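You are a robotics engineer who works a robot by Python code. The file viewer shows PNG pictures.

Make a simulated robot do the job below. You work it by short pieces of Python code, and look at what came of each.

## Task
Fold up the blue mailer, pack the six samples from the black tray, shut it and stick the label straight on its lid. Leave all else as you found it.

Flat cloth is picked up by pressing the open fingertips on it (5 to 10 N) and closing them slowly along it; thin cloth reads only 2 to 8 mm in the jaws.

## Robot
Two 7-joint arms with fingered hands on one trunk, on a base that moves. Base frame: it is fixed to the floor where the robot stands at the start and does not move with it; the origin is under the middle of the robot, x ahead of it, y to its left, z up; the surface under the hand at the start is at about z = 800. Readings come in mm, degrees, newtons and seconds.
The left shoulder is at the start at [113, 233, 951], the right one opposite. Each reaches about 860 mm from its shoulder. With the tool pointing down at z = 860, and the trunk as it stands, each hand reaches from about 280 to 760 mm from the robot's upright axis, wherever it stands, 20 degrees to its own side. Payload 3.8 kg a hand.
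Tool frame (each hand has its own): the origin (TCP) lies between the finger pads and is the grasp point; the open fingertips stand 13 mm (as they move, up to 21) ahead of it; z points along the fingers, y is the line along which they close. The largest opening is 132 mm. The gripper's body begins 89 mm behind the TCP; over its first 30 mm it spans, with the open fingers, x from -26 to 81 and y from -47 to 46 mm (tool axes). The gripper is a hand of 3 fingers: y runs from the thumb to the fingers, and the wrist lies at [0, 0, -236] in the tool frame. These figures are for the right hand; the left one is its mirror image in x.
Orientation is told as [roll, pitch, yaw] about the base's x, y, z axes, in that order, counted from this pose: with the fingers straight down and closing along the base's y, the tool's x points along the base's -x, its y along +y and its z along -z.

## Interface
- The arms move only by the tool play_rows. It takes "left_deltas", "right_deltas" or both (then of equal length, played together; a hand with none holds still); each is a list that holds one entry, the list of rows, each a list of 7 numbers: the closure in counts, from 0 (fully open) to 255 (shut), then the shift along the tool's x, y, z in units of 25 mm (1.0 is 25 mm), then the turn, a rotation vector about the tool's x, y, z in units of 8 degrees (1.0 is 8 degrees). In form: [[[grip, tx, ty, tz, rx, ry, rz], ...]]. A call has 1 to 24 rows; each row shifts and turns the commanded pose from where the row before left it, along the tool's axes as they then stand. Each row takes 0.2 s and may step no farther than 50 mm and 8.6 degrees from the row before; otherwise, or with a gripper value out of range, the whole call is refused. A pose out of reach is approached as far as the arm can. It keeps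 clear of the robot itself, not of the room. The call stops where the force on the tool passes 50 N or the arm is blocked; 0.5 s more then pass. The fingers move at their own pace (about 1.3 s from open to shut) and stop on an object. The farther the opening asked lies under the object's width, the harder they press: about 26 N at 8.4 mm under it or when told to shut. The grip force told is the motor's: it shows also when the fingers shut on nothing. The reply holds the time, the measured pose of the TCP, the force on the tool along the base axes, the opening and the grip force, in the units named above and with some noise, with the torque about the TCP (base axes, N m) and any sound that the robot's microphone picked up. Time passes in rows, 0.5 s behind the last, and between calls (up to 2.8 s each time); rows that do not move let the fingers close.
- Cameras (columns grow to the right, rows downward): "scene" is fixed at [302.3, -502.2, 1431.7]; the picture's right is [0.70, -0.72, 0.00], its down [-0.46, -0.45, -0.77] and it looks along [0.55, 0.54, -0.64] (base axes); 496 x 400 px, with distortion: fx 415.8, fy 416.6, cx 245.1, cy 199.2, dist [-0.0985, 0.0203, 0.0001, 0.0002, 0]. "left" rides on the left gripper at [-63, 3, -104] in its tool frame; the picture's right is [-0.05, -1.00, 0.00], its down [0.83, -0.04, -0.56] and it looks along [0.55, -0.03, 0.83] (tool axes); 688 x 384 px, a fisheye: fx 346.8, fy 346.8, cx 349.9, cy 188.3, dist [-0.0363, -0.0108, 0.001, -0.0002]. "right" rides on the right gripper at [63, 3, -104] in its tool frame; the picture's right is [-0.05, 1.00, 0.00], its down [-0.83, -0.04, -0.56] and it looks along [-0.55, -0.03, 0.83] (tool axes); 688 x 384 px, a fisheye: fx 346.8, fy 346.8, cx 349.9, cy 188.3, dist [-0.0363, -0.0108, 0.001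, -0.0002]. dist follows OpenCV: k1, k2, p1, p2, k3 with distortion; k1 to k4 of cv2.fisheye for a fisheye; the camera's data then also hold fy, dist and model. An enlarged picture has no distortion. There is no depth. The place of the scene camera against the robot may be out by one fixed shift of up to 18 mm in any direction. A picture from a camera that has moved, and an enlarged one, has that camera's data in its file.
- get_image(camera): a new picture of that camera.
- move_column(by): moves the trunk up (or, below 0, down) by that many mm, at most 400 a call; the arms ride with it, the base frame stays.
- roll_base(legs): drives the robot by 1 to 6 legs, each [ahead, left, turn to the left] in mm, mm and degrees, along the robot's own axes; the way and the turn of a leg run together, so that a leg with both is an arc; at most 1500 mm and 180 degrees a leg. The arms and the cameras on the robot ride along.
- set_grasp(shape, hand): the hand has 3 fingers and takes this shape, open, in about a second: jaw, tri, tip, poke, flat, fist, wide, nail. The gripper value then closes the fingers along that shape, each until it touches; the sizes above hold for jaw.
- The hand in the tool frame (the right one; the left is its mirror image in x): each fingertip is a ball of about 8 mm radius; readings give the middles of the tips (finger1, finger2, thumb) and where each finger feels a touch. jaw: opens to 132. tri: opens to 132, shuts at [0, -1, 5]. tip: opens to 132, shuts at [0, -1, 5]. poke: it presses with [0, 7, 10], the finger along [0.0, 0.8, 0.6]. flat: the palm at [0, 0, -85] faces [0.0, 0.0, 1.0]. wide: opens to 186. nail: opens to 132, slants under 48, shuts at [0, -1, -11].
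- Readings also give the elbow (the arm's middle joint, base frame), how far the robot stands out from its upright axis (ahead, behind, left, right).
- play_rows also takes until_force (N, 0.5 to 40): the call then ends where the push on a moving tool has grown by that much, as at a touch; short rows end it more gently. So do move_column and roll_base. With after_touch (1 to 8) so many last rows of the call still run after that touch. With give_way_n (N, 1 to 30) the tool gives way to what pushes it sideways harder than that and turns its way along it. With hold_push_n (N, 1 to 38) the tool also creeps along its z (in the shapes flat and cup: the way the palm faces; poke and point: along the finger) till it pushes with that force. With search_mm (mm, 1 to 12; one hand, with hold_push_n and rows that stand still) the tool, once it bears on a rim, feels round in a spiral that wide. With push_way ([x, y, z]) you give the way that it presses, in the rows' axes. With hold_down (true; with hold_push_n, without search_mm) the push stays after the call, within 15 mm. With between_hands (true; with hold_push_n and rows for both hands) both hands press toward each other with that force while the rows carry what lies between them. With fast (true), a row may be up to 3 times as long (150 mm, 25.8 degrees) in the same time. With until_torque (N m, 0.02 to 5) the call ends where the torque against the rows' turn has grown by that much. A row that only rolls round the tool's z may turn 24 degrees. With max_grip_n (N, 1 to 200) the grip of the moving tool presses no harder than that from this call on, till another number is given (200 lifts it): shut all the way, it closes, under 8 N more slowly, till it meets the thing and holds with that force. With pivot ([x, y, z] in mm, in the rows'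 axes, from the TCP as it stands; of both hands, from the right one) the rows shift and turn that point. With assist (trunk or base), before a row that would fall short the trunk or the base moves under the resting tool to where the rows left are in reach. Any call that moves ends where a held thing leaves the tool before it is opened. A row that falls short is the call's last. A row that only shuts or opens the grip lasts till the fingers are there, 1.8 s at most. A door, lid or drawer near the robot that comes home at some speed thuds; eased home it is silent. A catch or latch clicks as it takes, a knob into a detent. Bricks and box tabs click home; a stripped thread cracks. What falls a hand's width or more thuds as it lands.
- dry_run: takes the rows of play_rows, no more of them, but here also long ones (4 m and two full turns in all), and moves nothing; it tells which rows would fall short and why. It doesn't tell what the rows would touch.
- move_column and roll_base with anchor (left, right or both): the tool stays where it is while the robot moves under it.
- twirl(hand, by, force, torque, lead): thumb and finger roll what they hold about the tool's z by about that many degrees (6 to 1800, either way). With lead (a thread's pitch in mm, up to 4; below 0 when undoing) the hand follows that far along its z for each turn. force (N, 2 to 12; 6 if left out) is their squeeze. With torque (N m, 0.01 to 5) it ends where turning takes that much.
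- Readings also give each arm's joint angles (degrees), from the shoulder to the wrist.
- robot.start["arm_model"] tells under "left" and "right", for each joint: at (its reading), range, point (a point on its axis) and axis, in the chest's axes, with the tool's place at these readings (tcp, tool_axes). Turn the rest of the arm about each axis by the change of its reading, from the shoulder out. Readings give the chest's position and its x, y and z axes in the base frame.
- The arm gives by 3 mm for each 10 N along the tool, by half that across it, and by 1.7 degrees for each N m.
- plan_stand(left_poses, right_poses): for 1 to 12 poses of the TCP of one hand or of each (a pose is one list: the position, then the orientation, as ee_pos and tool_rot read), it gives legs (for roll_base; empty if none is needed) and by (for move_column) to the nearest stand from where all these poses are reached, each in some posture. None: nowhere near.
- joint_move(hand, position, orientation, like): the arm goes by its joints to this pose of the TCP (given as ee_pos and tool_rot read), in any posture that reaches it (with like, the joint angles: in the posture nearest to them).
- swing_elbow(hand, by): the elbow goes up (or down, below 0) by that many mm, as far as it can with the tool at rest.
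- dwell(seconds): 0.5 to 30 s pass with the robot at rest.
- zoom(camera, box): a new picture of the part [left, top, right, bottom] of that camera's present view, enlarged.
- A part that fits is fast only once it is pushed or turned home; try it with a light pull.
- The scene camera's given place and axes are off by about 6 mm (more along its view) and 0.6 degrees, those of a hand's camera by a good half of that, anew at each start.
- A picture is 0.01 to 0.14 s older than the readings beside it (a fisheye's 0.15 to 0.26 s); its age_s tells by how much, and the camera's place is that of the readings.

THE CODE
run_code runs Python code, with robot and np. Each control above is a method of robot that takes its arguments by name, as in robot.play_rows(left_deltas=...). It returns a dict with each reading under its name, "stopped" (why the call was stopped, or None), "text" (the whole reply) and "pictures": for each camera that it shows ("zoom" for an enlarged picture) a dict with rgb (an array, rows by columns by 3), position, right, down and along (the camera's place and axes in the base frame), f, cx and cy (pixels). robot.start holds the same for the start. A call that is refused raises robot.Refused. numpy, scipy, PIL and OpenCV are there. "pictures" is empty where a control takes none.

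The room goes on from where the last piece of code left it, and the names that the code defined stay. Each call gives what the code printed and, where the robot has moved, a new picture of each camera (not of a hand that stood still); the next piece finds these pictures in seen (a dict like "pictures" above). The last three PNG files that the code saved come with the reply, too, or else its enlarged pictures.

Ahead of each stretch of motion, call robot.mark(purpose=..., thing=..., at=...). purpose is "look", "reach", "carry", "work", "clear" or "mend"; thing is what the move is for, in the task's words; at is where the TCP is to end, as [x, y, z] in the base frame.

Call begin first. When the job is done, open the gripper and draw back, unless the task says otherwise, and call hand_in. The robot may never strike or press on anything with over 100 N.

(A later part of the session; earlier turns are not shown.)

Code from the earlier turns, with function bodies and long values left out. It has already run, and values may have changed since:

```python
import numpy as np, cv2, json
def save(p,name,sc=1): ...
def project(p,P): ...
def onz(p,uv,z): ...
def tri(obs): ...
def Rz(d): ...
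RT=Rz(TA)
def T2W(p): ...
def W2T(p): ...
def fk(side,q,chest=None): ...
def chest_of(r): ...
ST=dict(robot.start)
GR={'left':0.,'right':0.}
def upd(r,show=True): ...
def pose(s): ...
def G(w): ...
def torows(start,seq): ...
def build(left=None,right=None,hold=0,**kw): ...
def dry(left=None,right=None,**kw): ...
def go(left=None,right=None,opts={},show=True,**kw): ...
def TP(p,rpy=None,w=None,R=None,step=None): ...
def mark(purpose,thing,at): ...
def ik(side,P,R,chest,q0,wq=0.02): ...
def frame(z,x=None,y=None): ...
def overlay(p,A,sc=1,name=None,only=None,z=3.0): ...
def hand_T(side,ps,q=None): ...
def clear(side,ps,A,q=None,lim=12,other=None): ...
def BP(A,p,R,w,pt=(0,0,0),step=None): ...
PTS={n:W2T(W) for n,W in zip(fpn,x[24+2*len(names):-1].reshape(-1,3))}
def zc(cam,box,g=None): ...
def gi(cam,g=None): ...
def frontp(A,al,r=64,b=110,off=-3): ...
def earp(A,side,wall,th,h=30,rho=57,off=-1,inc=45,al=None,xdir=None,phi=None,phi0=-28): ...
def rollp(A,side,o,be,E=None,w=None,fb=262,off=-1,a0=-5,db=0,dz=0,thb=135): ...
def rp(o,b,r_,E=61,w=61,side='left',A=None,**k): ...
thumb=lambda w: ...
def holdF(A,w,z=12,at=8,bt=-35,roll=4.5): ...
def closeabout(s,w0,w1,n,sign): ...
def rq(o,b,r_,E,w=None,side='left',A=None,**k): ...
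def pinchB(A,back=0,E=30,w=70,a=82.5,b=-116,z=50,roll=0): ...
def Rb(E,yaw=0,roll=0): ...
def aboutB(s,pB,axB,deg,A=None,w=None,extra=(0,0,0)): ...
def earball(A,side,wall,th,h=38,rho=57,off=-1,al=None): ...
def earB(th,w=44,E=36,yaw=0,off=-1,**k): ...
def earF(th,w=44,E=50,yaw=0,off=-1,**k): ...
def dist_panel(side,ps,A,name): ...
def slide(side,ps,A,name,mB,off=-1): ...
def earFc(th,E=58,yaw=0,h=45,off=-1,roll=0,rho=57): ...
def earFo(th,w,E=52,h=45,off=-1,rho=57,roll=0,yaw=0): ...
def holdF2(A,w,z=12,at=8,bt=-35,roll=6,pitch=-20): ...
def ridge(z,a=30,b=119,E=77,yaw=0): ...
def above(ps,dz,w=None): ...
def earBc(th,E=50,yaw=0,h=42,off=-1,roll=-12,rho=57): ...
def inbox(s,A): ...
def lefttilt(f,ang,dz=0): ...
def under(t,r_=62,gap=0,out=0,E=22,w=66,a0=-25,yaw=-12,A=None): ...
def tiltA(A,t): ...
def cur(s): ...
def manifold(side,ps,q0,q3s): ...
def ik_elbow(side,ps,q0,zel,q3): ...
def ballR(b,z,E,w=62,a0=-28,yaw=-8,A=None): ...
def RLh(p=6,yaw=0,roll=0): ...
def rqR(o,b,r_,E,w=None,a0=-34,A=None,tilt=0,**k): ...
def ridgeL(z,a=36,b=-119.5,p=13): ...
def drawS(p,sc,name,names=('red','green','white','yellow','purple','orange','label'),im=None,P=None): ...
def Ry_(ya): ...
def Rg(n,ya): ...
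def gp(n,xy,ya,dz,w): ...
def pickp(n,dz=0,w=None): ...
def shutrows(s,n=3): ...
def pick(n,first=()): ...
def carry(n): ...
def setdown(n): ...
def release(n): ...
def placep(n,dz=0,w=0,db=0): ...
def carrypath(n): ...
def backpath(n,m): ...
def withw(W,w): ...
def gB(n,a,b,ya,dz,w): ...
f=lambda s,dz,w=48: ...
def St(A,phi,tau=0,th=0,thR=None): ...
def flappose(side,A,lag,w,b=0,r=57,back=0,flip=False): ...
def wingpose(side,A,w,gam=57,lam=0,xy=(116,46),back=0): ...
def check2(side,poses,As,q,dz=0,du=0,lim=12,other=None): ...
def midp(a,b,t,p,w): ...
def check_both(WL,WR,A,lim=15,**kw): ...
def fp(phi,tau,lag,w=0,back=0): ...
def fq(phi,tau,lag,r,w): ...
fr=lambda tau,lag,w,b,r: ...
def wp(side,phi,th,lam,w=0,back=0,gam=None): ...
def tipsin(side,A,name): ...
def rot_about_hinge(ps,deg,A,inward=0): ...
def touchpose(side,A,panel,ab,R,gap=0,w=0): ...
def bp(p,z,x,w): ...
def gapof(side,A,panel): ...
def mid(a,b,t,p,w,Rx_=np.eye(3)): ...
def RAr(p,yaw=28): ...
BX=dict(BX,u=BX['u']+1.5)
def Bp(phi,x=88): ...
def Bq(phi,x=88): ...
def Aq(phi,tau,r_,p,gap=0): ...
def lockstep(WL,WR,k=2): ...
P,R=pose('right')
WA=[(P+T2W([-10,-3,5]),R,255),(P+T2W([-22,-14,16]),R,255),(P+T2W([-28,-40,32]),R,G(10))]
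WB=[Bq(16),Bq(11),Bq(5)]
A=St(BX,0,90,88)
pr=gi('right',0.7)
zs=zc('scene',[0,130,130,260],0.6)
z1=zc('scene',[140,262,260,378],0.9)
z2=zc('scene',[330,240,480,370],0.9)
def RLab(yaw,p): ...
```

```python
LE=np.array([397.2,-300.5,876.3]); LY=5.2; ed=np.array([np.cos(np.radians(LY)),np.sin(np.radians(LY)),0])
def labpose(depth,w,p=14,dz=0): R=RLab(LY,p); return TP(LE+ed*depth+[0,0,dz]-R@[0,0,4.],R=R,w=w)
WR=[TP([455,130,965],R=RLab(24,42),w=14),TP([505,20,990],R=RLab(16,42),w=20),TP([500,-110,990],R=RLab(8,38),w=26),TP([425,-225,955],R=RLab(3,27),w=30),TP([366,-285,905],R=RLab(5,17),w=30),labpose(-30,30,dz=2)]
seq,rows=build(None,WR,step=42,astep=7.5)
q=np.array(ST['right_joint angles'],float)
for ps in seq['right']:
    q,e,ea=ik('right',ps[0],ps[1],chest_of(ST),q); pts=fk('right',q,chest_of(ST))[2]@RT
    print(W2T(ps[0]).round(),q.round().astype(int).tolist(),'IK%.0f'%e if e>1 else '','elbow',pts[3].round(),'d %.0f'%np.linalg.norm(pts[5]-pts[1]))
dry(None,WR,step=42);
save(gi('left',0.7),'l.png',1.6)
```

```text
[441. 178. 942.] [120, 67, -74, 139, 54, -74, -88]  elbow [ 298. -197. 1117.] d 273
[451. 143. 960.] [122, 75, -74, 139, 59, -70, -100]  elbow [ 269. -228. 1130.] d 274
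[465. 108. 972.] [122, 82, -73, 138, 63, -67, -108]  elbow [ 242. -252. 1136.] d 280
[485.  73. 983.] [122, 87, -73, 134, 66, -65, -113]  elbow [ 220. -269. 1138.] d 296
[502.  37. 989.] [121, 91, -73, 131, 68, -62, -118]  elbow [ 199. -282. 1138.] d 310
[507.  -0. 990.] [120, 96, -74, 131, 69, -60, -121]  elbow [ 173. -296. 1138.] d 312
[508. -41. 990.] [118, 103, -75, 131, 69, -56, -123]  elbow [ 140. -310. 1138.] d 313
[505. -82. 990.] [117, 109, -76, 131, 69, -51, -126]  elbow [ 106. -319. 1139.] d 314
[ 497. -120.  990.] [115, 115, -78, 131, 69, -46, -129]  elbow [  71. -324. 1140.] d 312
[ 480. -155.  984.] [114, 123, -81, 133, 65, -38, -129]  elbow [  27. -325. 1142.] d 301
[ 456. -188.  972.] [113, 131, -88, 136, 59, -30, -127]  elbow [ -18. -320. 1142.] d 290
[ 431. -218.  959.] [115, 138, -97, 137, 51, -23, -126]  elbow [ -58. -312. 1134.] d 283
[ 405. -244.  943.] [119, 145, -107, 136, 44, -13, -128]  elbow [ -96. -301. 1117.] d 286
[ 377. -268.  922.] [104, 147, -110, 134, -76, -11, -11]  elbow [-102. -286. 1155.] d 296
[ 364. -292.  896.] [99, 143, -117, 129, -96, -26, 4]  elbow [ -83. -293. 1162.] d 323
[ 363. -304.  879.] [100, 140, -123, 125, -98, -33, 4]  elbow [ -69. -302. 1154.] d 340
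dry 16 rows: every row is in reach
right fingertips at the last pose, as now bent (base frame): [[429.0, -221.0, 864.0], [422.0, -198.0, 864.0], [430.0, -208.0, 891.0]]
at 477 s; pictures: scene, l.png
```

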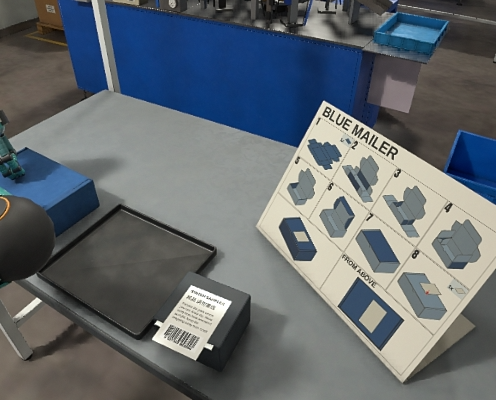

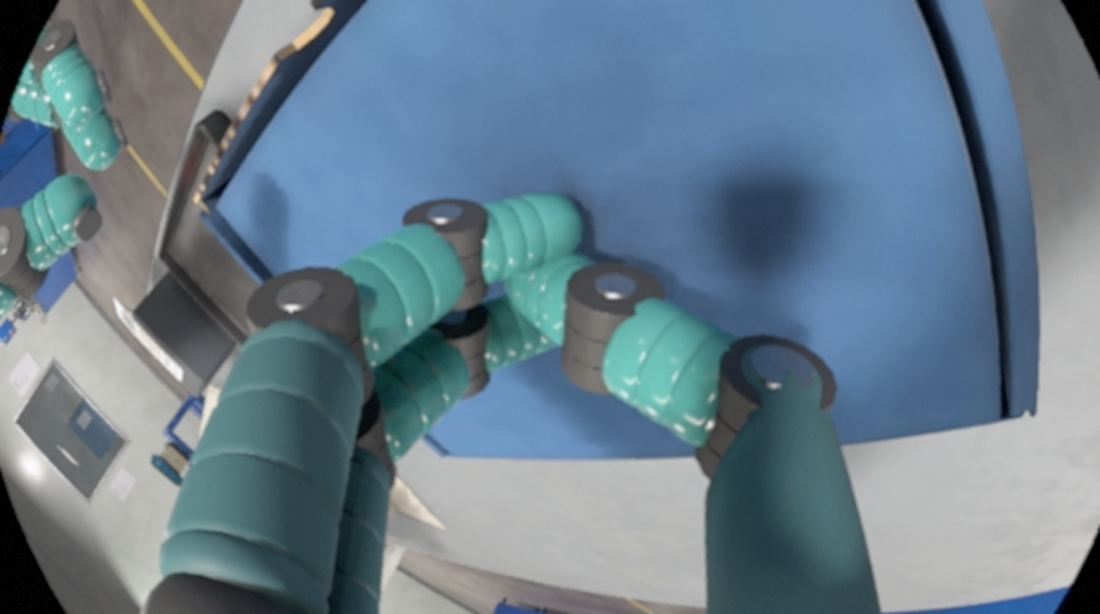

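```python
RY=8
def labpose(depth,w,p=14,dz=0,side=0):
    R=RLab(LY+RY,p); return TP(LE+ed*depth+np.array([-ed[1],ed[0],0])*side+[0,0,dz]-R@[0,0,4.],R=R,w=w)
WR=[TP([465,130,962],R=RLab(27,41),w=14),TP([525,20,980],R=RLab(27,38),w=20),TP([520,-110,975],R=RLab(28,31),w=26),TP([440,-220,945],R=RLab(27,22),w=30),TP([372,-283,905],R=RLab(20,16),w=30),labpose(-30,30,dz=2,side=-3)]
seq,rows=build(None,WR,step=42,astep=7.5)
q=np.array(ST['right_joint angles'],float)
for ps in seq['right']:
    q,e,ea=ik('right',ps[0],ps[1],chest_of(ST),q); pts=fk('right',q,chest_of(ST))[2]@RT
    C,r_,n=hand_T('right',ps); d=np.linalg.norm(np.maximum(np.maximum(np.array([393,-360,800])-C,C-np.array([540,-233,877])),0),axis=1)-r_
    print(W2T(ps[0]).round(),q.round().astype(int).tolist(),'IK%.0f'%e if e>1 else '','elbow',pts[3].round(),'d %.0f'%np.linalg.norm(pts[5]-pts[1]),'disp %.0f'%d.min(),clear('right',ps,A,None,25))
dry(None,WR,step=42);
RPl=frame([np.sin(np.radians(12)),0,-np.cos(np.radians(12))],x=[0,-1,0]); print(RPl.round(2))
for p in ((45,60,165),(48,0,93),(-40,0,93)): check2('left',[BP(BX,p,RPl,0)],A,ST['left_joint angles'],lim=10)
```

```text
[444. 178. 942.] [120, 68, -74, 139, 53, -73, -89]  elbow [ 297. -199. 1116.] d 275 disp 316 []
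[459. 144. 958.] [121, 76, -74, 138, 58, -66, -103]  elbow [ 265. -233. 1127.] d 279 disp 294 []
[477. 109. 967.] [120, 84, -74, 136, 61, -60, -114]  elbow [ 235. -260. 1130.] d 289 disp 269 []
[501.  74. 975.] [118, 89, -75, 132, 65, -53, -122]  elbow [ 209. -279. 1130.] d 309 disp 243 []
[521.  38. 979.] [117, 94, -75, 128, 69, -48, -131]  elbow [ 185. -292. 1130.] d 327 disp 218 []
[527.   1. 980.] [115, 100, -76, 126, 73, -41, -139]  elbow [ 156. -306. 1131.] d 335 disp 190 []
[528. -41. 979.] [113, 106, -78, 124, 79, -33, -149]  elbow [ 122. -317. 1133.] d 343 disp 162 []
[525. -84. 977.] [111, 112, -81, 122, 90, -26, -163]  elbow [  90. -323. 1135.] d 353 disp 130 []
[ 516. -122.  974.] [139, 118, -112, 121, 92, -24, -172] IK2 elbow [  60. -330. 1121.] d 356 disp 99 []
[ 496. -157.  967.] [123, 124, -101, 124, 90, -16, -172] IK5 elbow [  24. -329. 1125.] d 342 disp 73 []
[ 469. -189.  957.] [98, 130, -87, 128, 90, -1, -172] IK8 elbow [  -4. -316. 1160.] d 328 disp 52 []
[ 442. -218.  946.] [66, 134, -74, 119, 53, 29, -132]  elbow [   8. -290. 1213.] d 367 disp 37 []
[ 411. -245.  933.] [70, 136, -85, 120, 58, 35, -142]  elbow [  -8. -288. 1212.] d 363 disp 24 []
[ 381. -269.  916.] [72, 137, -95, 120, 63, 42, -150]  elbow [ -17. -289. 1209.] d 364 disp 10 []
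[ 367. -295.  894.] [73, 135, -103, 118, 69, 47, -158]  elbow [ -14. -296. 1197.] d 370 disp 15 []
[ 364. -307.  879.] [75, 133, -108, 118, 75, 49, -164]  elbow [ -10. -302. 1188.] d 371 disp 19 []
dry 16 rows: right hand would fall short: row 9, 10, 11, 12, 14 (row 9: joint 7 at its end (1 is at the shoulder); short by 16.0 mm and 1.0 degrees; another posture of the arm reaches the last pose; with assist the robot looks for a place from which the rows are in reach)
right fingertips at the last pose, as now bent (base frame): [[432.0, -224.0, 864.0], [422.0, -202.0, 864.0], [431.0, -211.0, 891.0]]
[[ 0.   -0.98  0.21]
 [-1.   -0.    0.  ]
 [ 0.   -0.21 -0.98]]
0 [ 45.  60. 165.]  [141, 44, -98, 65, 109, -81, -133] d 554 []
0 [48. -0. 93.]  [137, 34, -101, 62, 107, -74, -128] d 562 []
0 [-40.  -0.  93.]  [140, 44, -99, 90, 103, -72, -110] d 482 []
at 477 s; pictures: scene
```

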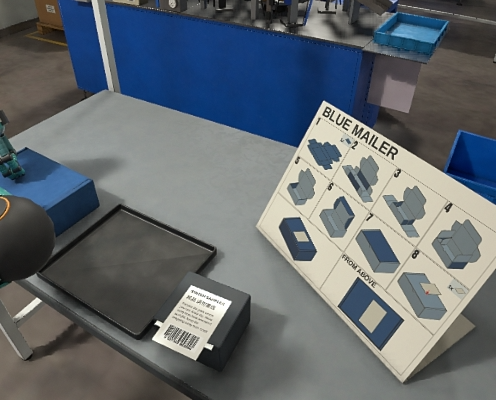

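```python
RY=0
def show_path(WR,q0=None,step=42):
    seq,rows=build(None,WR,step=step,astep=7.5)
    q=np.array(ST['right_joint angles'] if q0 is None else q0,float)
    for ps in seq['right']:
        q,e,ea=ik('right',ps[0],ps[1],chest_of(ST),q); pts=fk('right',q,chest_of(ST))[2]@RT
        C,r_,n=hand_T('right',ps); d=np.linalg.norm(np.maximum(np.maximum(np.array([393,-360,800])-C,C-np.array([540,-233,877])),0),axis=1)-r_
        print(W2T(ps[0]).round(),q.round().astype(int).tolist(),'IK%.0f'%e if e>1 else '','elbow',pts[3].round(),'d %.0f'%np.linalg.norm(pts[5]-pts[1]),'disp %.0f'%d.min(),clear('right',ps,A,None,25))
    dry(None,WR,step=step)
WR=[TP([470,125,962],R=RLab(20,38),w=14),TP([555,5,972],R=RLab(2,28),w=20),TP([560,-140,965],R=RLab(-16,20),w=26),TP([470,-265,950],R=RLab(-17,15),w=30),TP([375,-305,922],R=RLab(-4,14),w=30),labpose(-30,30,dz=2,side=-1)]
show_path(WR)
```

```text
[445. 178. 941.] [120, 67, -74, 139, 52, -75, -86]  elbow [ 300. -195. 1115.] d 273 disp 317 []
[460. 143. 957.] [121, 74, -75, 139, 53, -73, -95]  elbow [ 276. -222. 1124.] d 272 disp 295 []
[480. 110. 964.] [120, 79, -75, 139, 51, -71, -99]  elbow [ 256. -243. 1125.] d 274 disp 272 []
[507.  77. 968.] [118, 82, -76, 137, 47, -70, -98]  elbow [ 244. -255. 1122.] d 285 disp 249 []
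[534.  45. 971.] [116, 84, -76, 133, 42, -69, -97]  elbow [ 235. -263. 1118.] d 300 disp 226 []
[553.  11. 972.] [114, 86, -77, 132, 38, -68, -94]  elbow [ 226. -271. 1114.] d 309 disp 203 []
[561. -26. 971.] [112, 88, -78, 131, 33, -69, -92]  elbow [ 212. -281. 1112.] d 311 disp 179 []
[565. -67. 970.] [110, 92, -78, 131, 29, -69, -89]  elbow [ 196. -292. 1111.] d 313 disp 153 []
[ 565. -110.  967.] [107, 95, -79, 130, 25, -69, -86]  elbow [ 178. -301. 1111.] d 315 disp 125 []
[ 558. -149.  964.] [105, 99, -80, 131, 21, -69, -82]  elbow [ 157. -310. 1113.] d 313 disp 91 []
[ 540. -185.  961.] [102, 107, -82, 132, 17, -62, -80]  elbow [ 118. -320. 1122.] d 306 disp 64 []
[ 515. -220.  958.] [100, 114, -85, 134, 11, -56, -75]  elbow [  76. -325. 1134.] d 296 disp 47 []
[ 486. -250.  953.] [98, 122, -89, 136, 3, -51, -69]  elbow [  37. -324. 1146.] d 287 disp 38 []
[ 457. -274.  947.] [98, 129, -95, 137, -9, -44, -62]  elbow [  -3. -318. 1156.] d 283 disp 31 []
[ 414. -294.  939.] [104, 139, -108, 137, -27, -30, -53]  elbow [ -63. -305. 1151.] d 286 disp 30 []
[ 379. -305.  926.] [110, 147, -117, 134, -54, -21, -34]  elbow [-106. -291. 1137.] d 298 disp 21 []
[ 366. -305.  899.] [103, 144, -120, 129, -89, -27, -3]  elbow [ -88. -294. 1152.] d 323 disp 19 []
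[ 364. -305.  879.] [101, 140, -123, 125, -98, -33, 4]  elbow [ -69. -302. 1154.] d 341 disp 21 []
dry 18 rows: every row is in reach
right fingertips at the last pose, as now bent (base frame): [[430.0, -222.0, 864.0], [423.0, -199.0, 864.0], [431.0, -209.0, 891.0]]
at 477 s; pictures: scene
```

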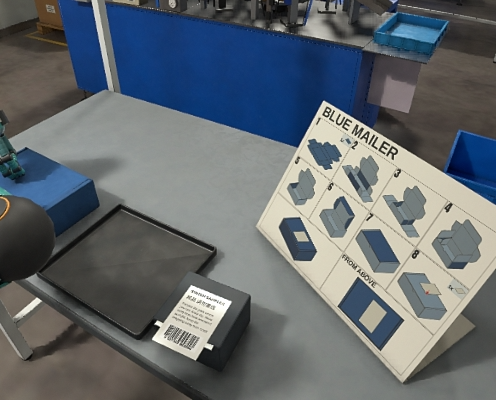

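```python
l0=cur('left'); Lw=BP(BX,(45,55,160),RPl,0)
WL=[(l0[0]+T2W([2,3,25]),l0[1],255),Lw]
mark('reach','label',WR[-1][0])
r=go(WL,WR,step=42,astep=7.5)
zs=zc('scene',[0,130,130,260],0.6); save(zs,'o3.png',2.2)
```

```text
t 481.2 stopped: None
  > left joints allow a turn about the tool's z of: [40.0, -320.0]
  > right joints allow a turn about the tool's z of: [170.0, -180.0]
  L T [599.2 286.  961.3] rpyT [-12.4   0.1  87.9] F_T [1.  0.1 0. ] w 0.0 gf 26.6 q [140, 44, -95, 66, 106, -82, -132]
  R T [ 363.  -302.7  877. ] rpyT [-76.3   0.1  95.3] F_T [-0.7  0.6  0.2] w 27.3 gf 0.0 q [101, 141, -123, 125, -99, -32, 5]
at 481 s; pictures: scene, right, left, o3.png
```

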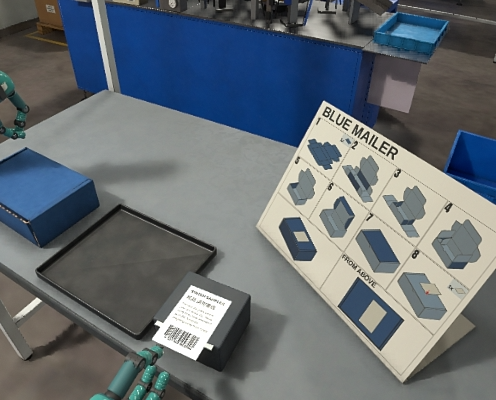

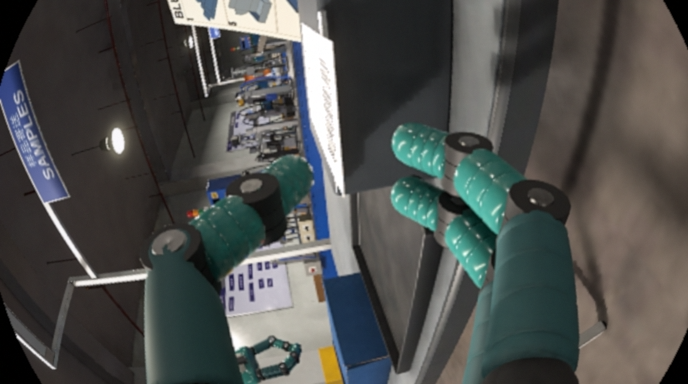

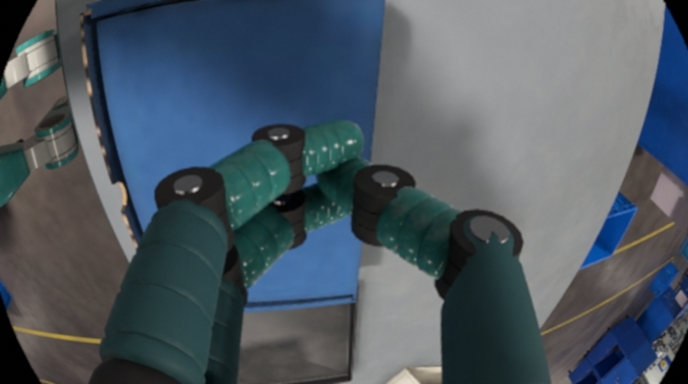

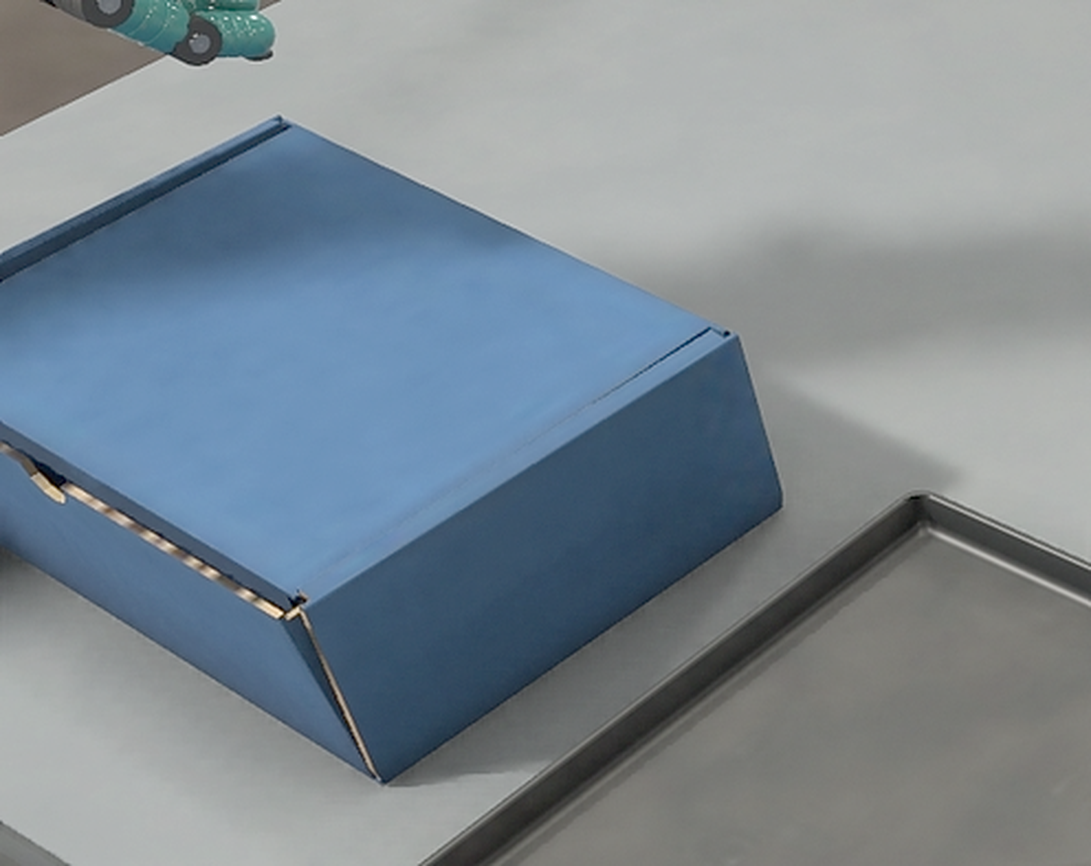

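```python
zr=zc('right',[240,10,440,210],0.8); save(zr,'z1.png',1.5)
z2=zc('scene',[120,280,250,400],0.9); save(z2,'z2.png',2.2)
```

```text
at 481 s; pictures: z1.png, z2.png
```

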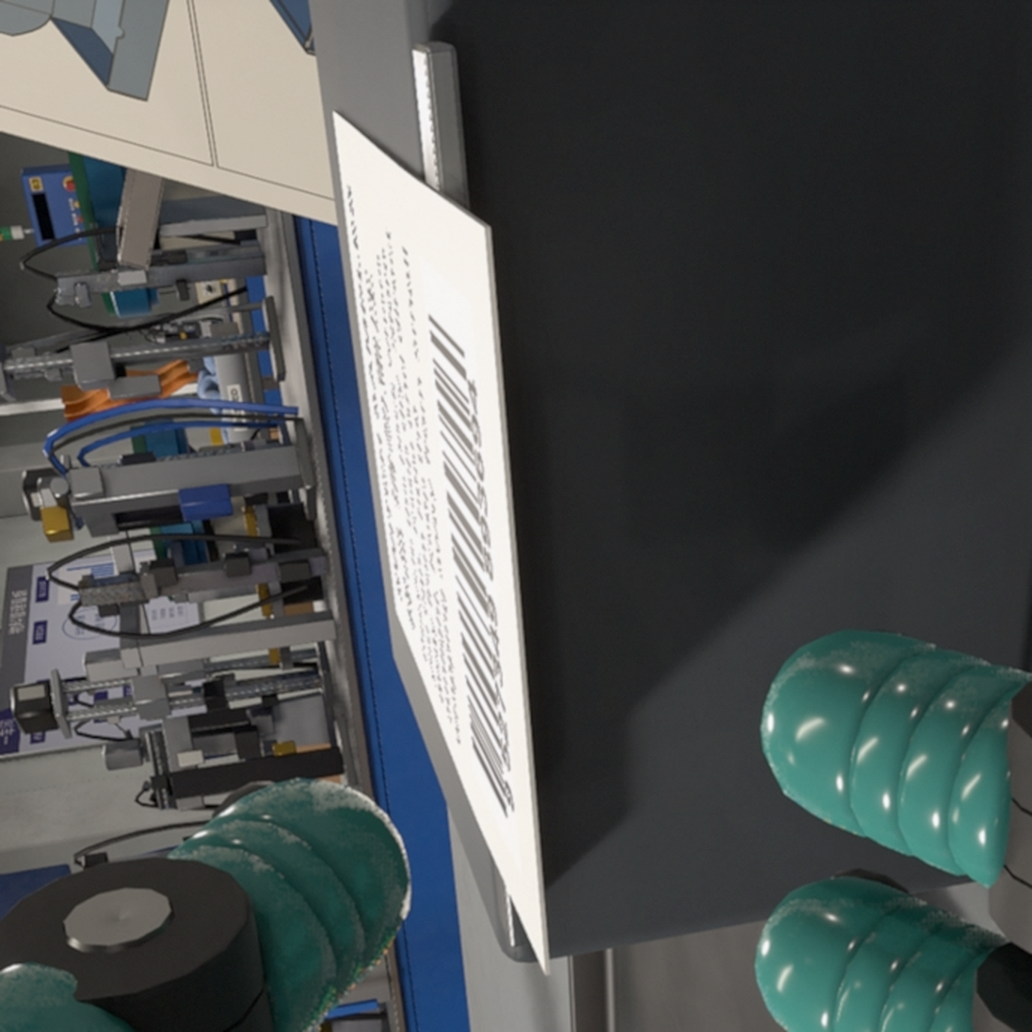

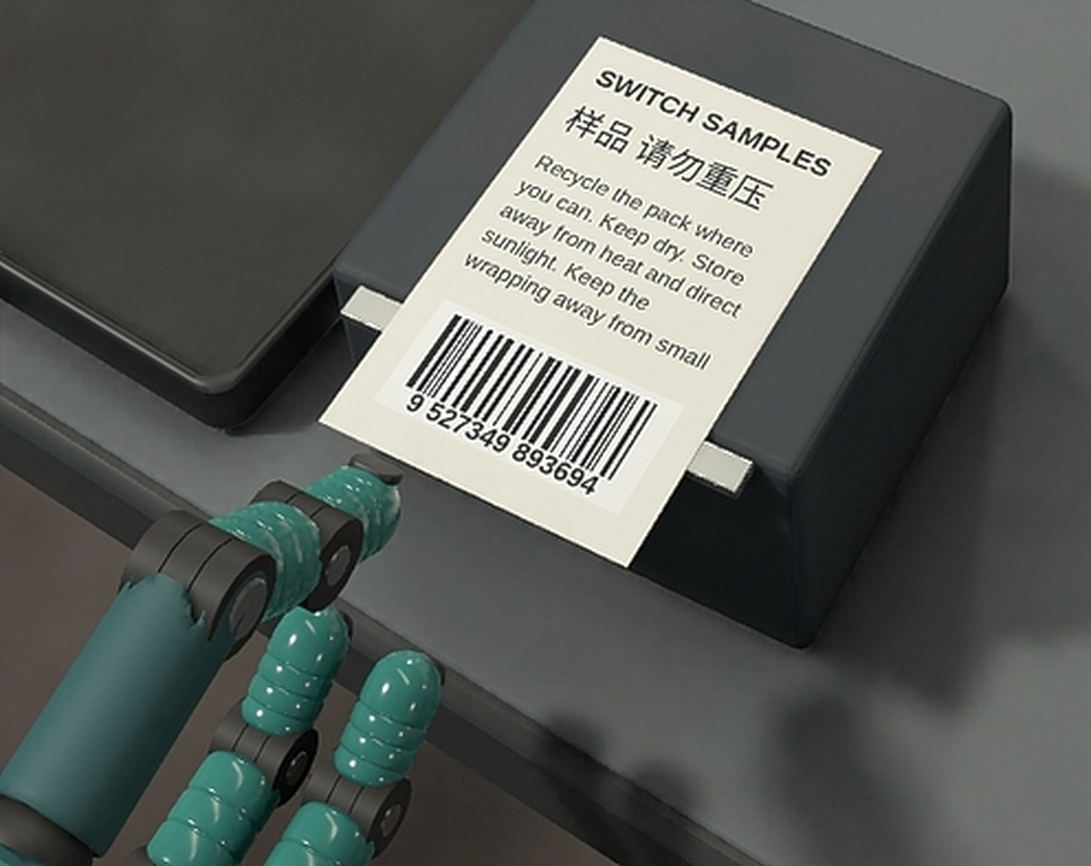

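```python
LC={}
for nm,a,b in (('nr',(486,227),(627,567)),('nl',(546,974),(319,422)),('fr',(333,111),(882,151)),('fl',(398,622),(600,37)),('bar r',(426,48),(735,493))):
    X,e=tri([(zr,(np.array(a)+.5)/1.5-.5),(z2,(np.array(b)+.5)/2.2-.5)]); LC[nm]=W2T(X); print(nm,LC[nm].round(1),np.round(e,1))
e=(LC['fr']+LC['fl']-LC['nr']-LC['nl'])/2; print('len',np.linalg.norm(e).round(1),'yaw',np.degrees(np.arctan2(e[1],e[0])).round(1),'w',np.linalg.norm(LC['nl']-LC['nr']).round(1),(LC['nl']+LC['nr'])/2)
P,R=pose('right'); print([W2T(P+R@np.array(t)).round(1).tolist() for t in ST['right_fingertips']])
for uv,t in (((306,657),0),((405,690),1)):
    pass
print((project(z2,np.array([P+R@np.array(t) for t in ST['right_fingertips']]))*2.2).round(),(project(zr,np.array([P+R@np.array(t) for t in ST['right_fingertips']]))*1.5).round())
```

```text
nr [ 402.  -338.5  872.8] [0.9 0.9]
nl [ 395.4 -262.9  873. ] [0.3 0.3]
fr [ 515.  -327.9  873.5] [0.1 0.1]
fl [ 508.  -251.6  873.7] [1.3 1.3]
bar r [ 426.6 -348.   872.8] [0.8 0.8]
len 113.4 yaw 5.5 w 75.9 [ 398.68519085 -300.67728618  872.90533282]
[[364.2, -313.3, 852.6], [361.6, -290.5, 854.5], [372.2, -302.4, 899.2]]
[[425. 712.]
 [327. 663.]
 [380. 531.]] [[861. 685.]
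 [831. 938.]
 [269. 845.]]
at 481 s; pictures: none, as the robot has not moved
```

```python
LE=np.array([398.7,-301.3,874.0]); LY=5.5; ed=np.array([np.cos(np.radians(LY)),np.sin(np.radians(LY)),0])
W=[labpose(-8,24,p=9),labpose(12,16,p=7)]
mark('reach','label',W[-1][0])
r=go(right=W,step=14,show=False)
r=upd(robot.play_rows(right_deltas=[shutrows('right',2)],max_grip_n=10)); GR['right']=255
print(np.array(ST['right_fingertips']).round(1))
z2=zc('scene',[120,280,250,400],0.9); save(z2,'z2.png',2)
```

```text
t 484.7 stopped: None
  > left_mean force: [0.06, 0.15, -0.05]
  > right_mean force: [0.25, 0.39, 0.19]
  > right_touch: [[10.3, -0.6, 3.9], [-8.3, -0.9, 4.1], [-0.1, -0.7, 4.7]]
  > right joints allow a turn about the tool's z of: [170.0, -170.0]
  L T [599.  286.  961.1] rpyT [-12.3   0.1  87.9] F_T [ 0.8 -0.5 -0.8] w 0.0 gf 26.1 q [140, 44, -95, 66, 106, -82, -132]
  R T [ 407.7 -302.   874.5] rpyT [-83.1  -0.2  95.5] F_T [1.6 1.3 0.3] w 0.1 gf 9.8 q [101, 130, -125, 120, -89, -44, -2]
[[ 11.3   5.4   4.3]
 [-11.9   4.1   2.9]
 [ -0.2  -7.9   3. ]]
at 485 s; pictures: scene, right, z2.png
```

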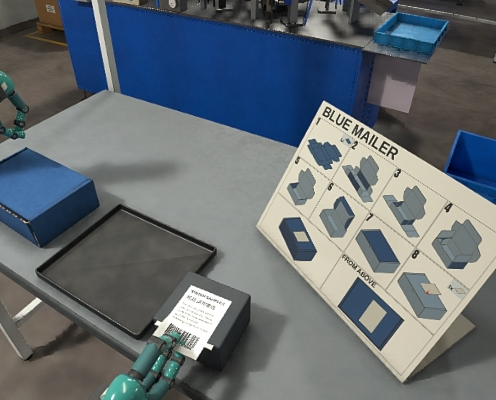

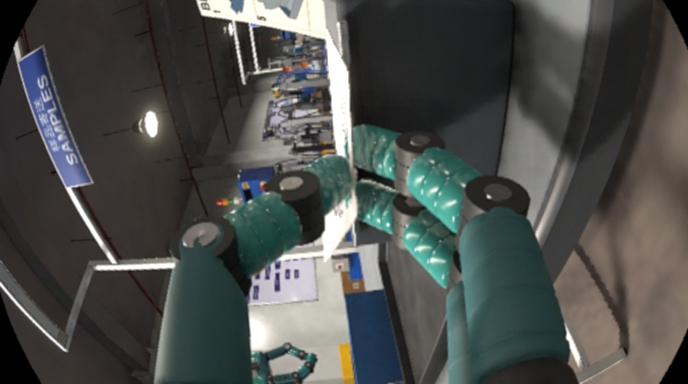

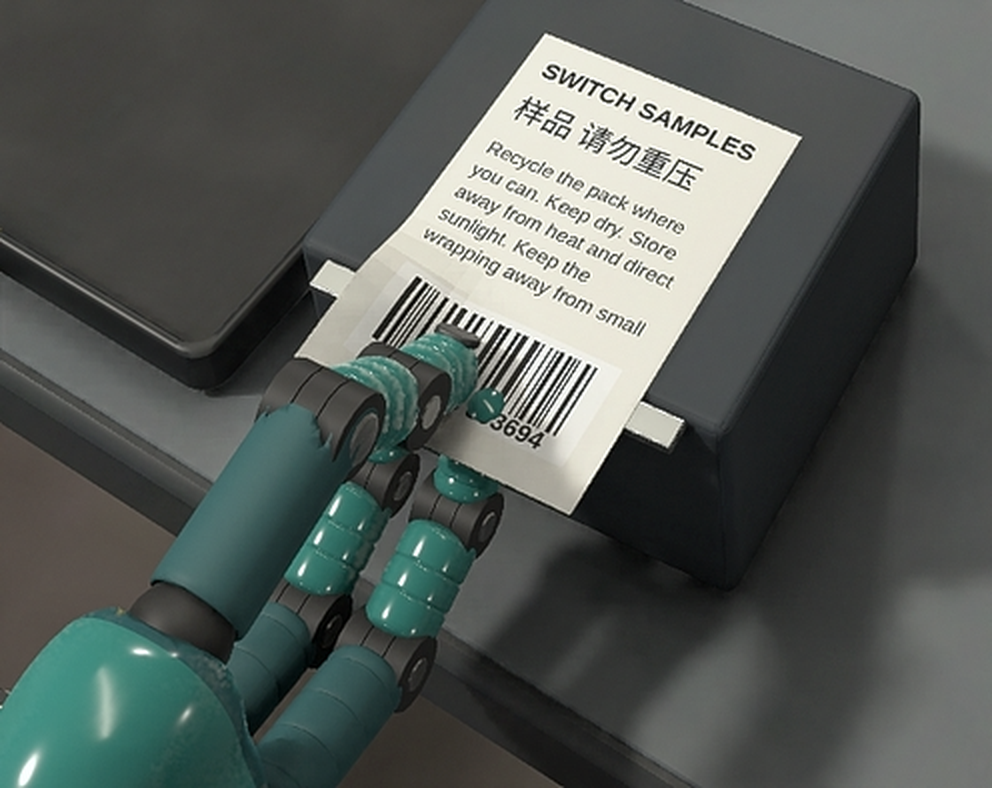

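```python
W=[labpose(12.5,0,p=8,dz=10),labpose(15,0,p=10,dz=24),labpose(21,0,p=13,dz=42)]
mark('carry','label',W[-1][0])
r=go(right=W,step=7,opts=dict(until_force=5))
z2=zc('scene',[120,260,260,400],0.9); save(z2,'z2.png',2)
```

```text
t 487.0 stopped: None
  > right_touch: [[11.4, -2.2, 3.9], [-8.3, 2.2, 5.2], [1.4, -1.4, 4.3]]
  > right joints allow a turn about the tool's z of: [170.0, -170.0]
  L T [598.9 286.  961.2] rpyT [-12.3   0.1  87.9] F_T [ 0.3 -0.8  0.8] w 0.0 gf 25.8 q [140, 44, -95, 66, 106, -82, -132]
  R T [ 415.6 -300.   918.1] rpyT [-76.6   0.   95.4] F_T [0.6 0.2 0.2] w 0.1 gf 6.3 q [99, 138, -110, 124, -90, -25, 4]
at 487 s; pictures: scene, right, z2.png
```

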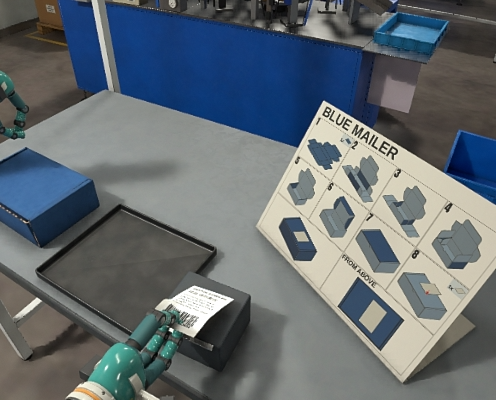

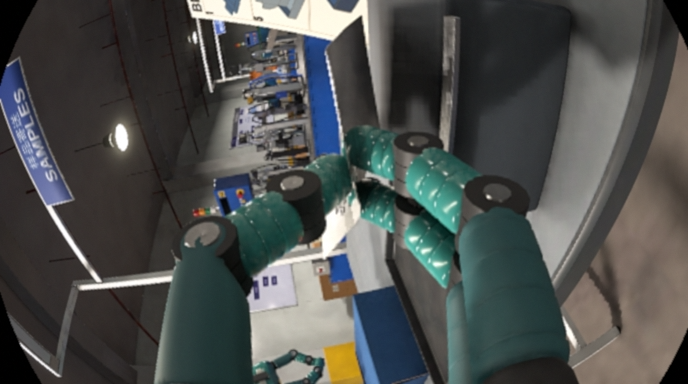

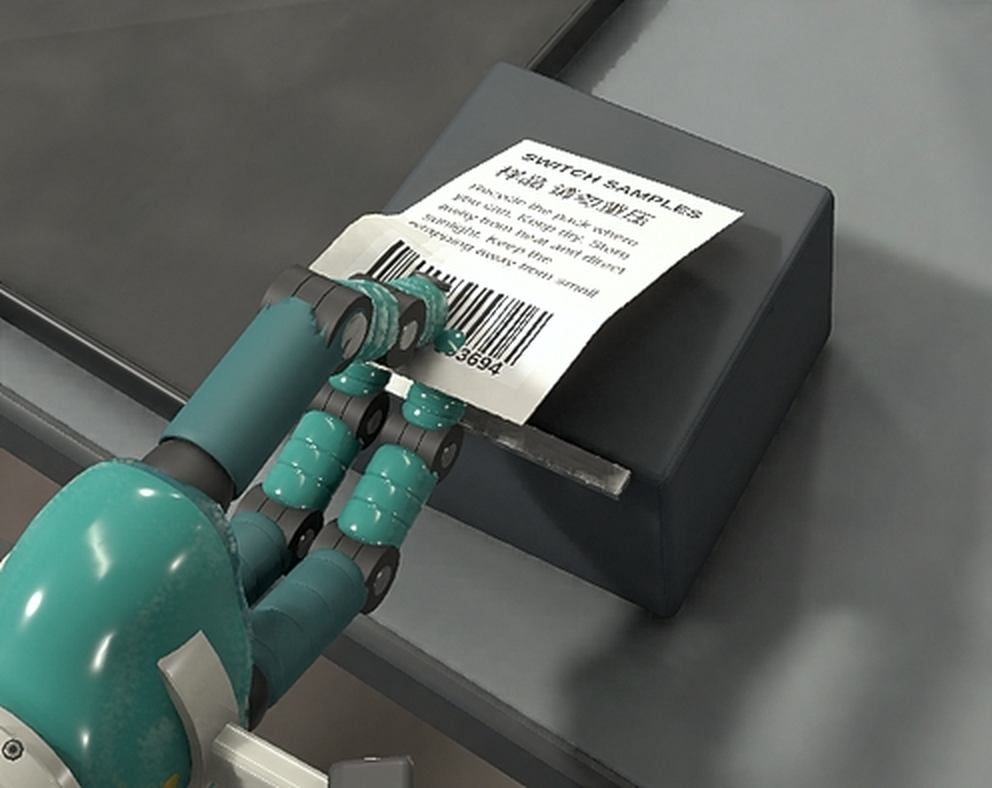

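```python
pr=gi('right',0.8); zr=zc('right',[250,0,450,270],0.7); save(zr,'z1.png',1.5)
P,R=pose('right')
X,e=tri([(pr,np.array((359,17.))),(z2,(np.array((743,210))+.5)/2-.5)]); print('fr',W2T(X).round(1),np.round(e,1),(R.T@(X-P)).round(1))
X2,e=tri([(pr,np.array((329,46.))),(z2,(np.array((524,423))+.5)/2-.5)]); print('nr',W2T(X2).round(1),np.round(e,1),(R.T@(X2-P)).round(1))
fl=W2T(onz(z2,np.array((526,140))/2,W2T(X)[2])); d=fl-W2T(X); print('fl',fl.round(1),np.linalg.norm(d).round(1),np.degrees(np.arctan2(d[1],d[0])).round(1)-90)
WR=[TP([455,-272,958],R=RLab(-12,13),w=0),TP([545,-140,972],R=RLab(-16,15),w=0),TP([560,10,972],R=RLab(-6,18),w=0),TP([530,150,965],R=RLab(-2,20),w=0),BP(BX,(-44,0,150),RLab(0,21),0)]
show_path(WR)
```

```text
fr [ 513.5 -334.3  886.2] [1.4 1.4] [43.4  9.2 99. ]
nr [ 407.7 -342.2  923.1] [6.4 6.4] [ 41.2  -2.1 -12.7]
fl [ 502.2 -264.2  886.2] 71.0 9.099999999999994
[ 423. -297.  929.] [96, 137, -105, 127, -73, -25, -9]  elbow [ -46. -303. 1163.] d 332 disp 23 []
[ 439. -286.  947.] [84, 136, -91, 133, -42, -32, -31]  elbow [ -24. -298. 1186.] d 304 disp 35 []
[ 456. -271.  958.] [79, 132, -79, 137, -18, -41, -48]  elbow [   2. -301. 1187.] d 284 disp 45 []
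[ 479. -247.  964.] [78, 127, -72, 137, -5, -46, -58]  elbow [  27. -309. 1174.] d 283 disp 51 []
[ 506. -214.  968.] [81, 118, -66, 137, 6, -54, -69]  elbow [  64. -320. 1148.] d 285 disp 59 []
[ 531. -176.  971.] [85, 108, -63, 136, 13, -64, -78]  elbow [ 110. -322. 1116.] d 290 disp 80 []
[ 546. -138.  972.] [89, 99, -62, 135, 16, -74, -82]  elbow [ 155. -314. 1090.] d 294 disp 110 []
[553. -99. 972.] [91, 93, -62, 135, 17, -77, -85]  elbow [ 183. -303. 1077.] d 295 disp 131 []
[557. -58. 972.] [94, 87, -62, 134, 18, -81, -87]  elbow [ 212. -289. 1065.] d 296 disp 156 []
[559. -18. 972.] [97, 81, -63, 134, 19, -84, -89]  elbow [ 239. -270. 1055.] d 299 disp 184 []
[560.  21. 972.] [99, 74, -63, 133, 20, -88, -90]  elbow [ 266. -247. 1047.] d 303 disp 214 []
[554.  61. 971.] [102, 67, -64, 132, 19, -93, -90]  elbow [ 292. -218. 1039.] d 307 disp 246 []
[544. 100. 969.] [104, 61, -66, 131, 19, -98, -90]  elbow [ 315. -185. 1033.] d 310 disp 279 []
[533. 139. 966.] [106, 54, -67, 130, 19, -103, -89]  elbow [ 334. -150. 1028.] d 316 disp 313 []
[523. 177. 962.] [108, 46, -68, 127, 19, -107, -88]  elbow [ 349. -109. 1023.] d 329 disp 347 []
[512. 215. 955.] [110, 39, -70, 124, 18, -111, -87]  elbow [ 358.  -67. 1017.] d 346 disp 382 []
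[507. 234. 951.] [110, 35, -71, 121, 17, -112, -86]  elbow [ 361.  -47. 1014.] d 356 disp 399 []
dry 17 rows: every row is in reach
right fingertips at the last pose, as now bent (base frame): [[443.0, 335.0, 945.0], [438.0, 359.0, 944.0], [444.0, 348.0, 957.0]]
at 487 s; pictures: scene, z1.png
```

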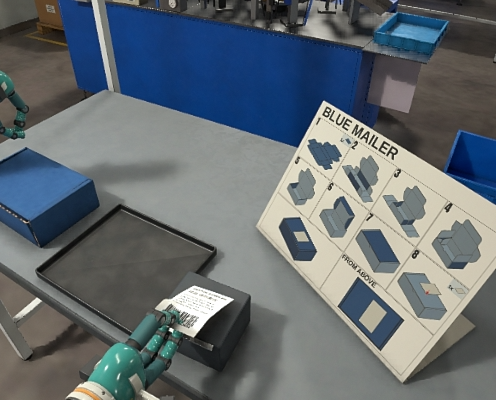

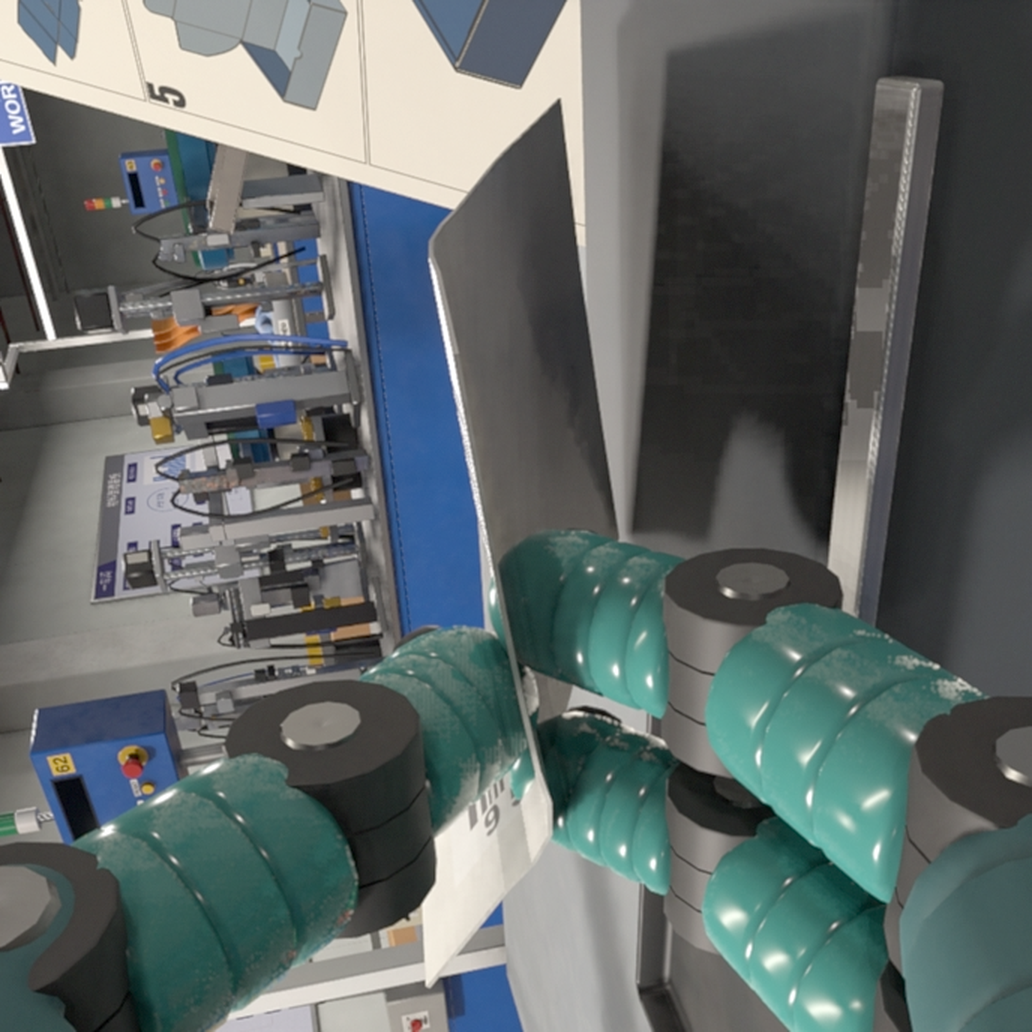

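```python
mark('carry','label',WR[-1][0])
r=go(right=WR,step=38,astep=7)
zs=zc('scene',[0,125,115,235],0.8); save(zs,'z2.png',2.2)
pl=gi('left',0.8); save(pl,'l.png',2)
```

```text
t 491.2 stopped: None
  > right_touch: [[10.6, -2.6, 5.6], [-7.2, 0.4, 4.8], [1.2, -1.3, 4.2]]
  > right joints allow a turn about the tool's z of: [330.0, -140.0]
  L T [598.9 285.7 961.1] rpyT [-12.3   0.1  87.9] F_T [0.3 0.4 0. ] w 0.0 gf 26.3 q [140, 44, -95, 66, 106, -82, -132]
  R T [506.6 234.9 950.5] rpyT [-69.5   0.2  87.7] F_T [-0.2  0.  -0.3] w 0.1 gf 7.0 q [110, 34, -70, 121, 16, -113, -87]
at 491 s; pictures: scene, right, z2.png, l.png
```

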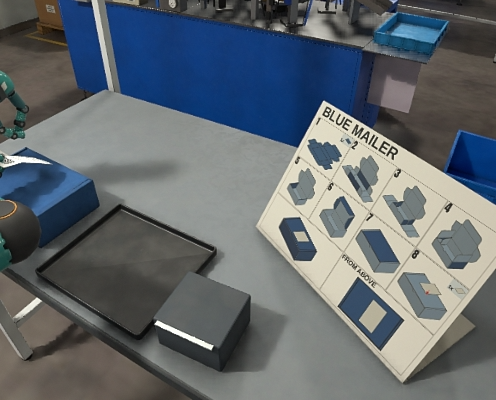

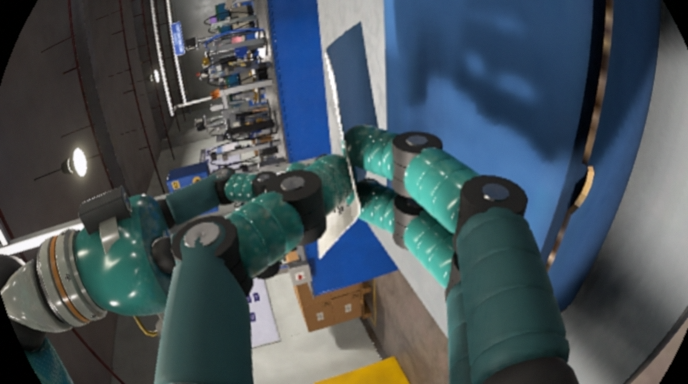

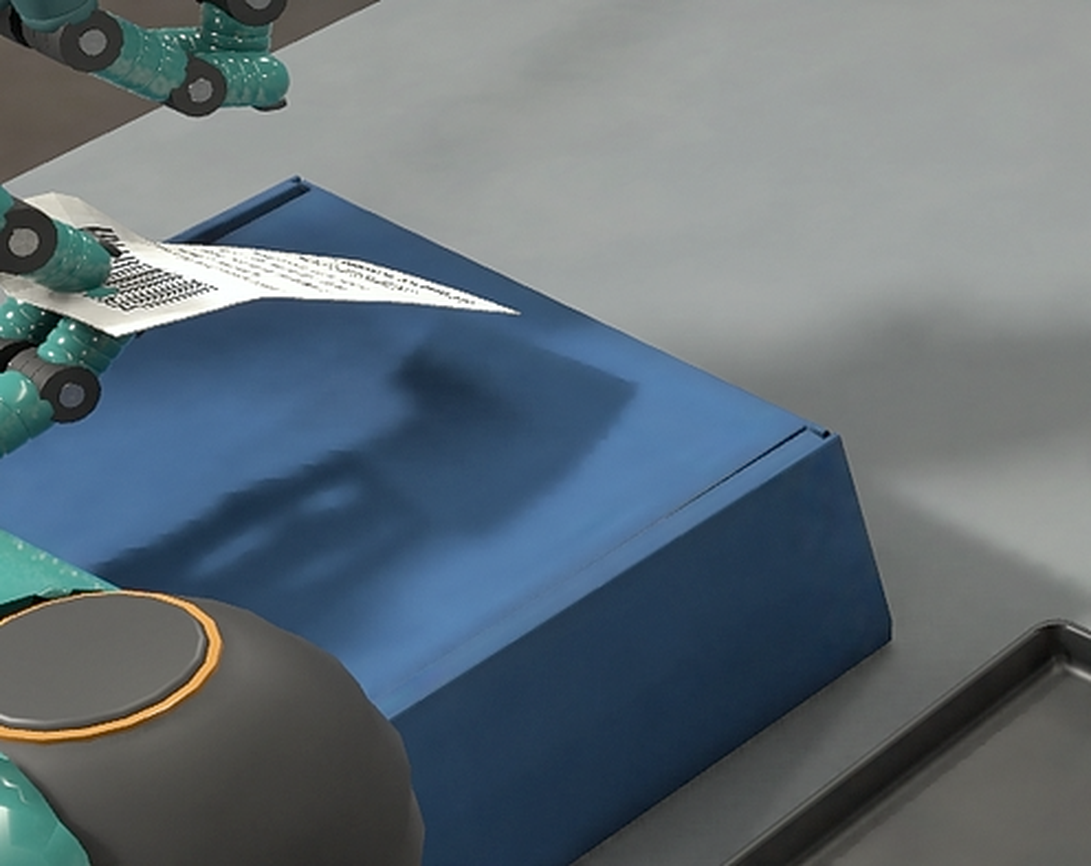

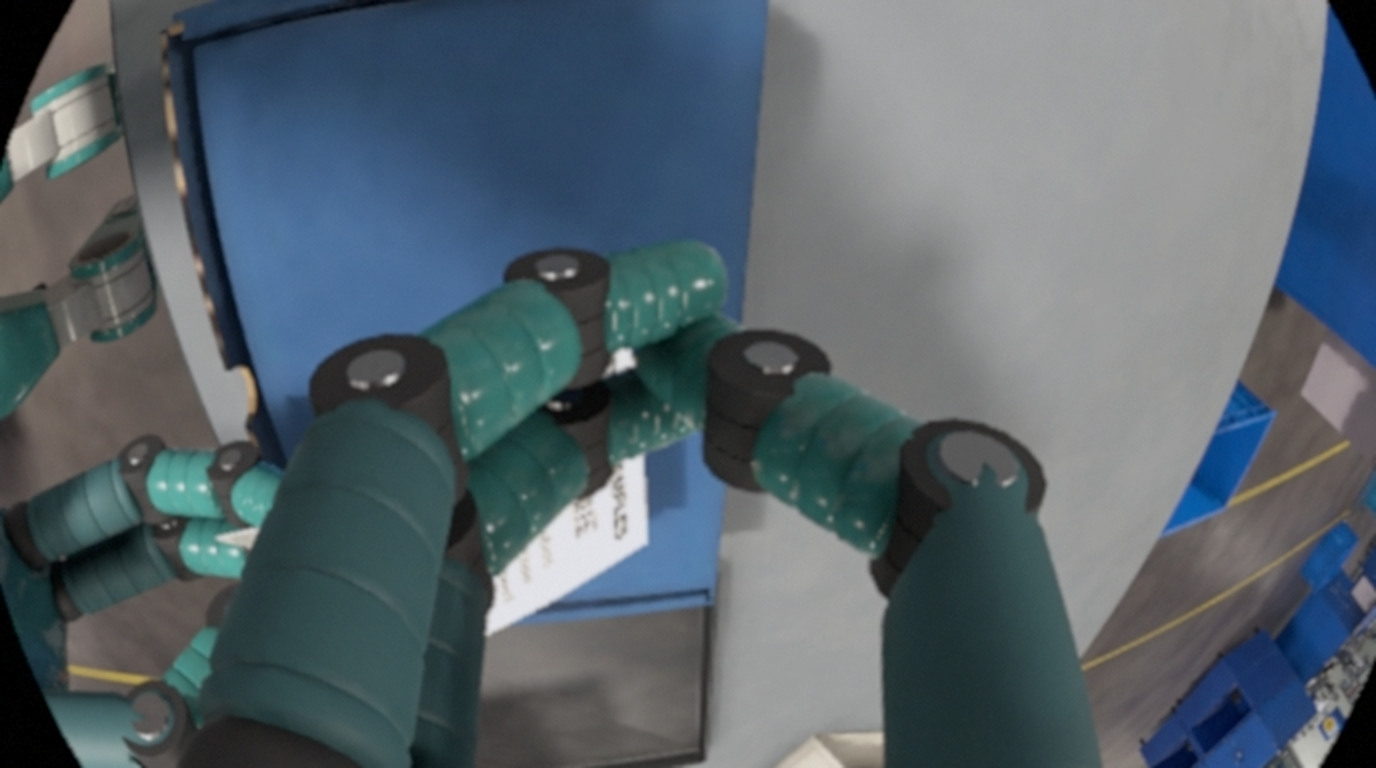

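```python
zl=zc('left',[230,150,390,320],0.8); save(zl,'z1.png',1.5)
zr=zc('right',[280,0,440,270],0.7); save(zr,'z3.png',1.5)
zs2=zc('scene',[0,140,60,180],1.3); save(zs2,'z2.png',2.2)
```

```text
at 491 s; pictures: z1.png, z3.png, z2.png
```

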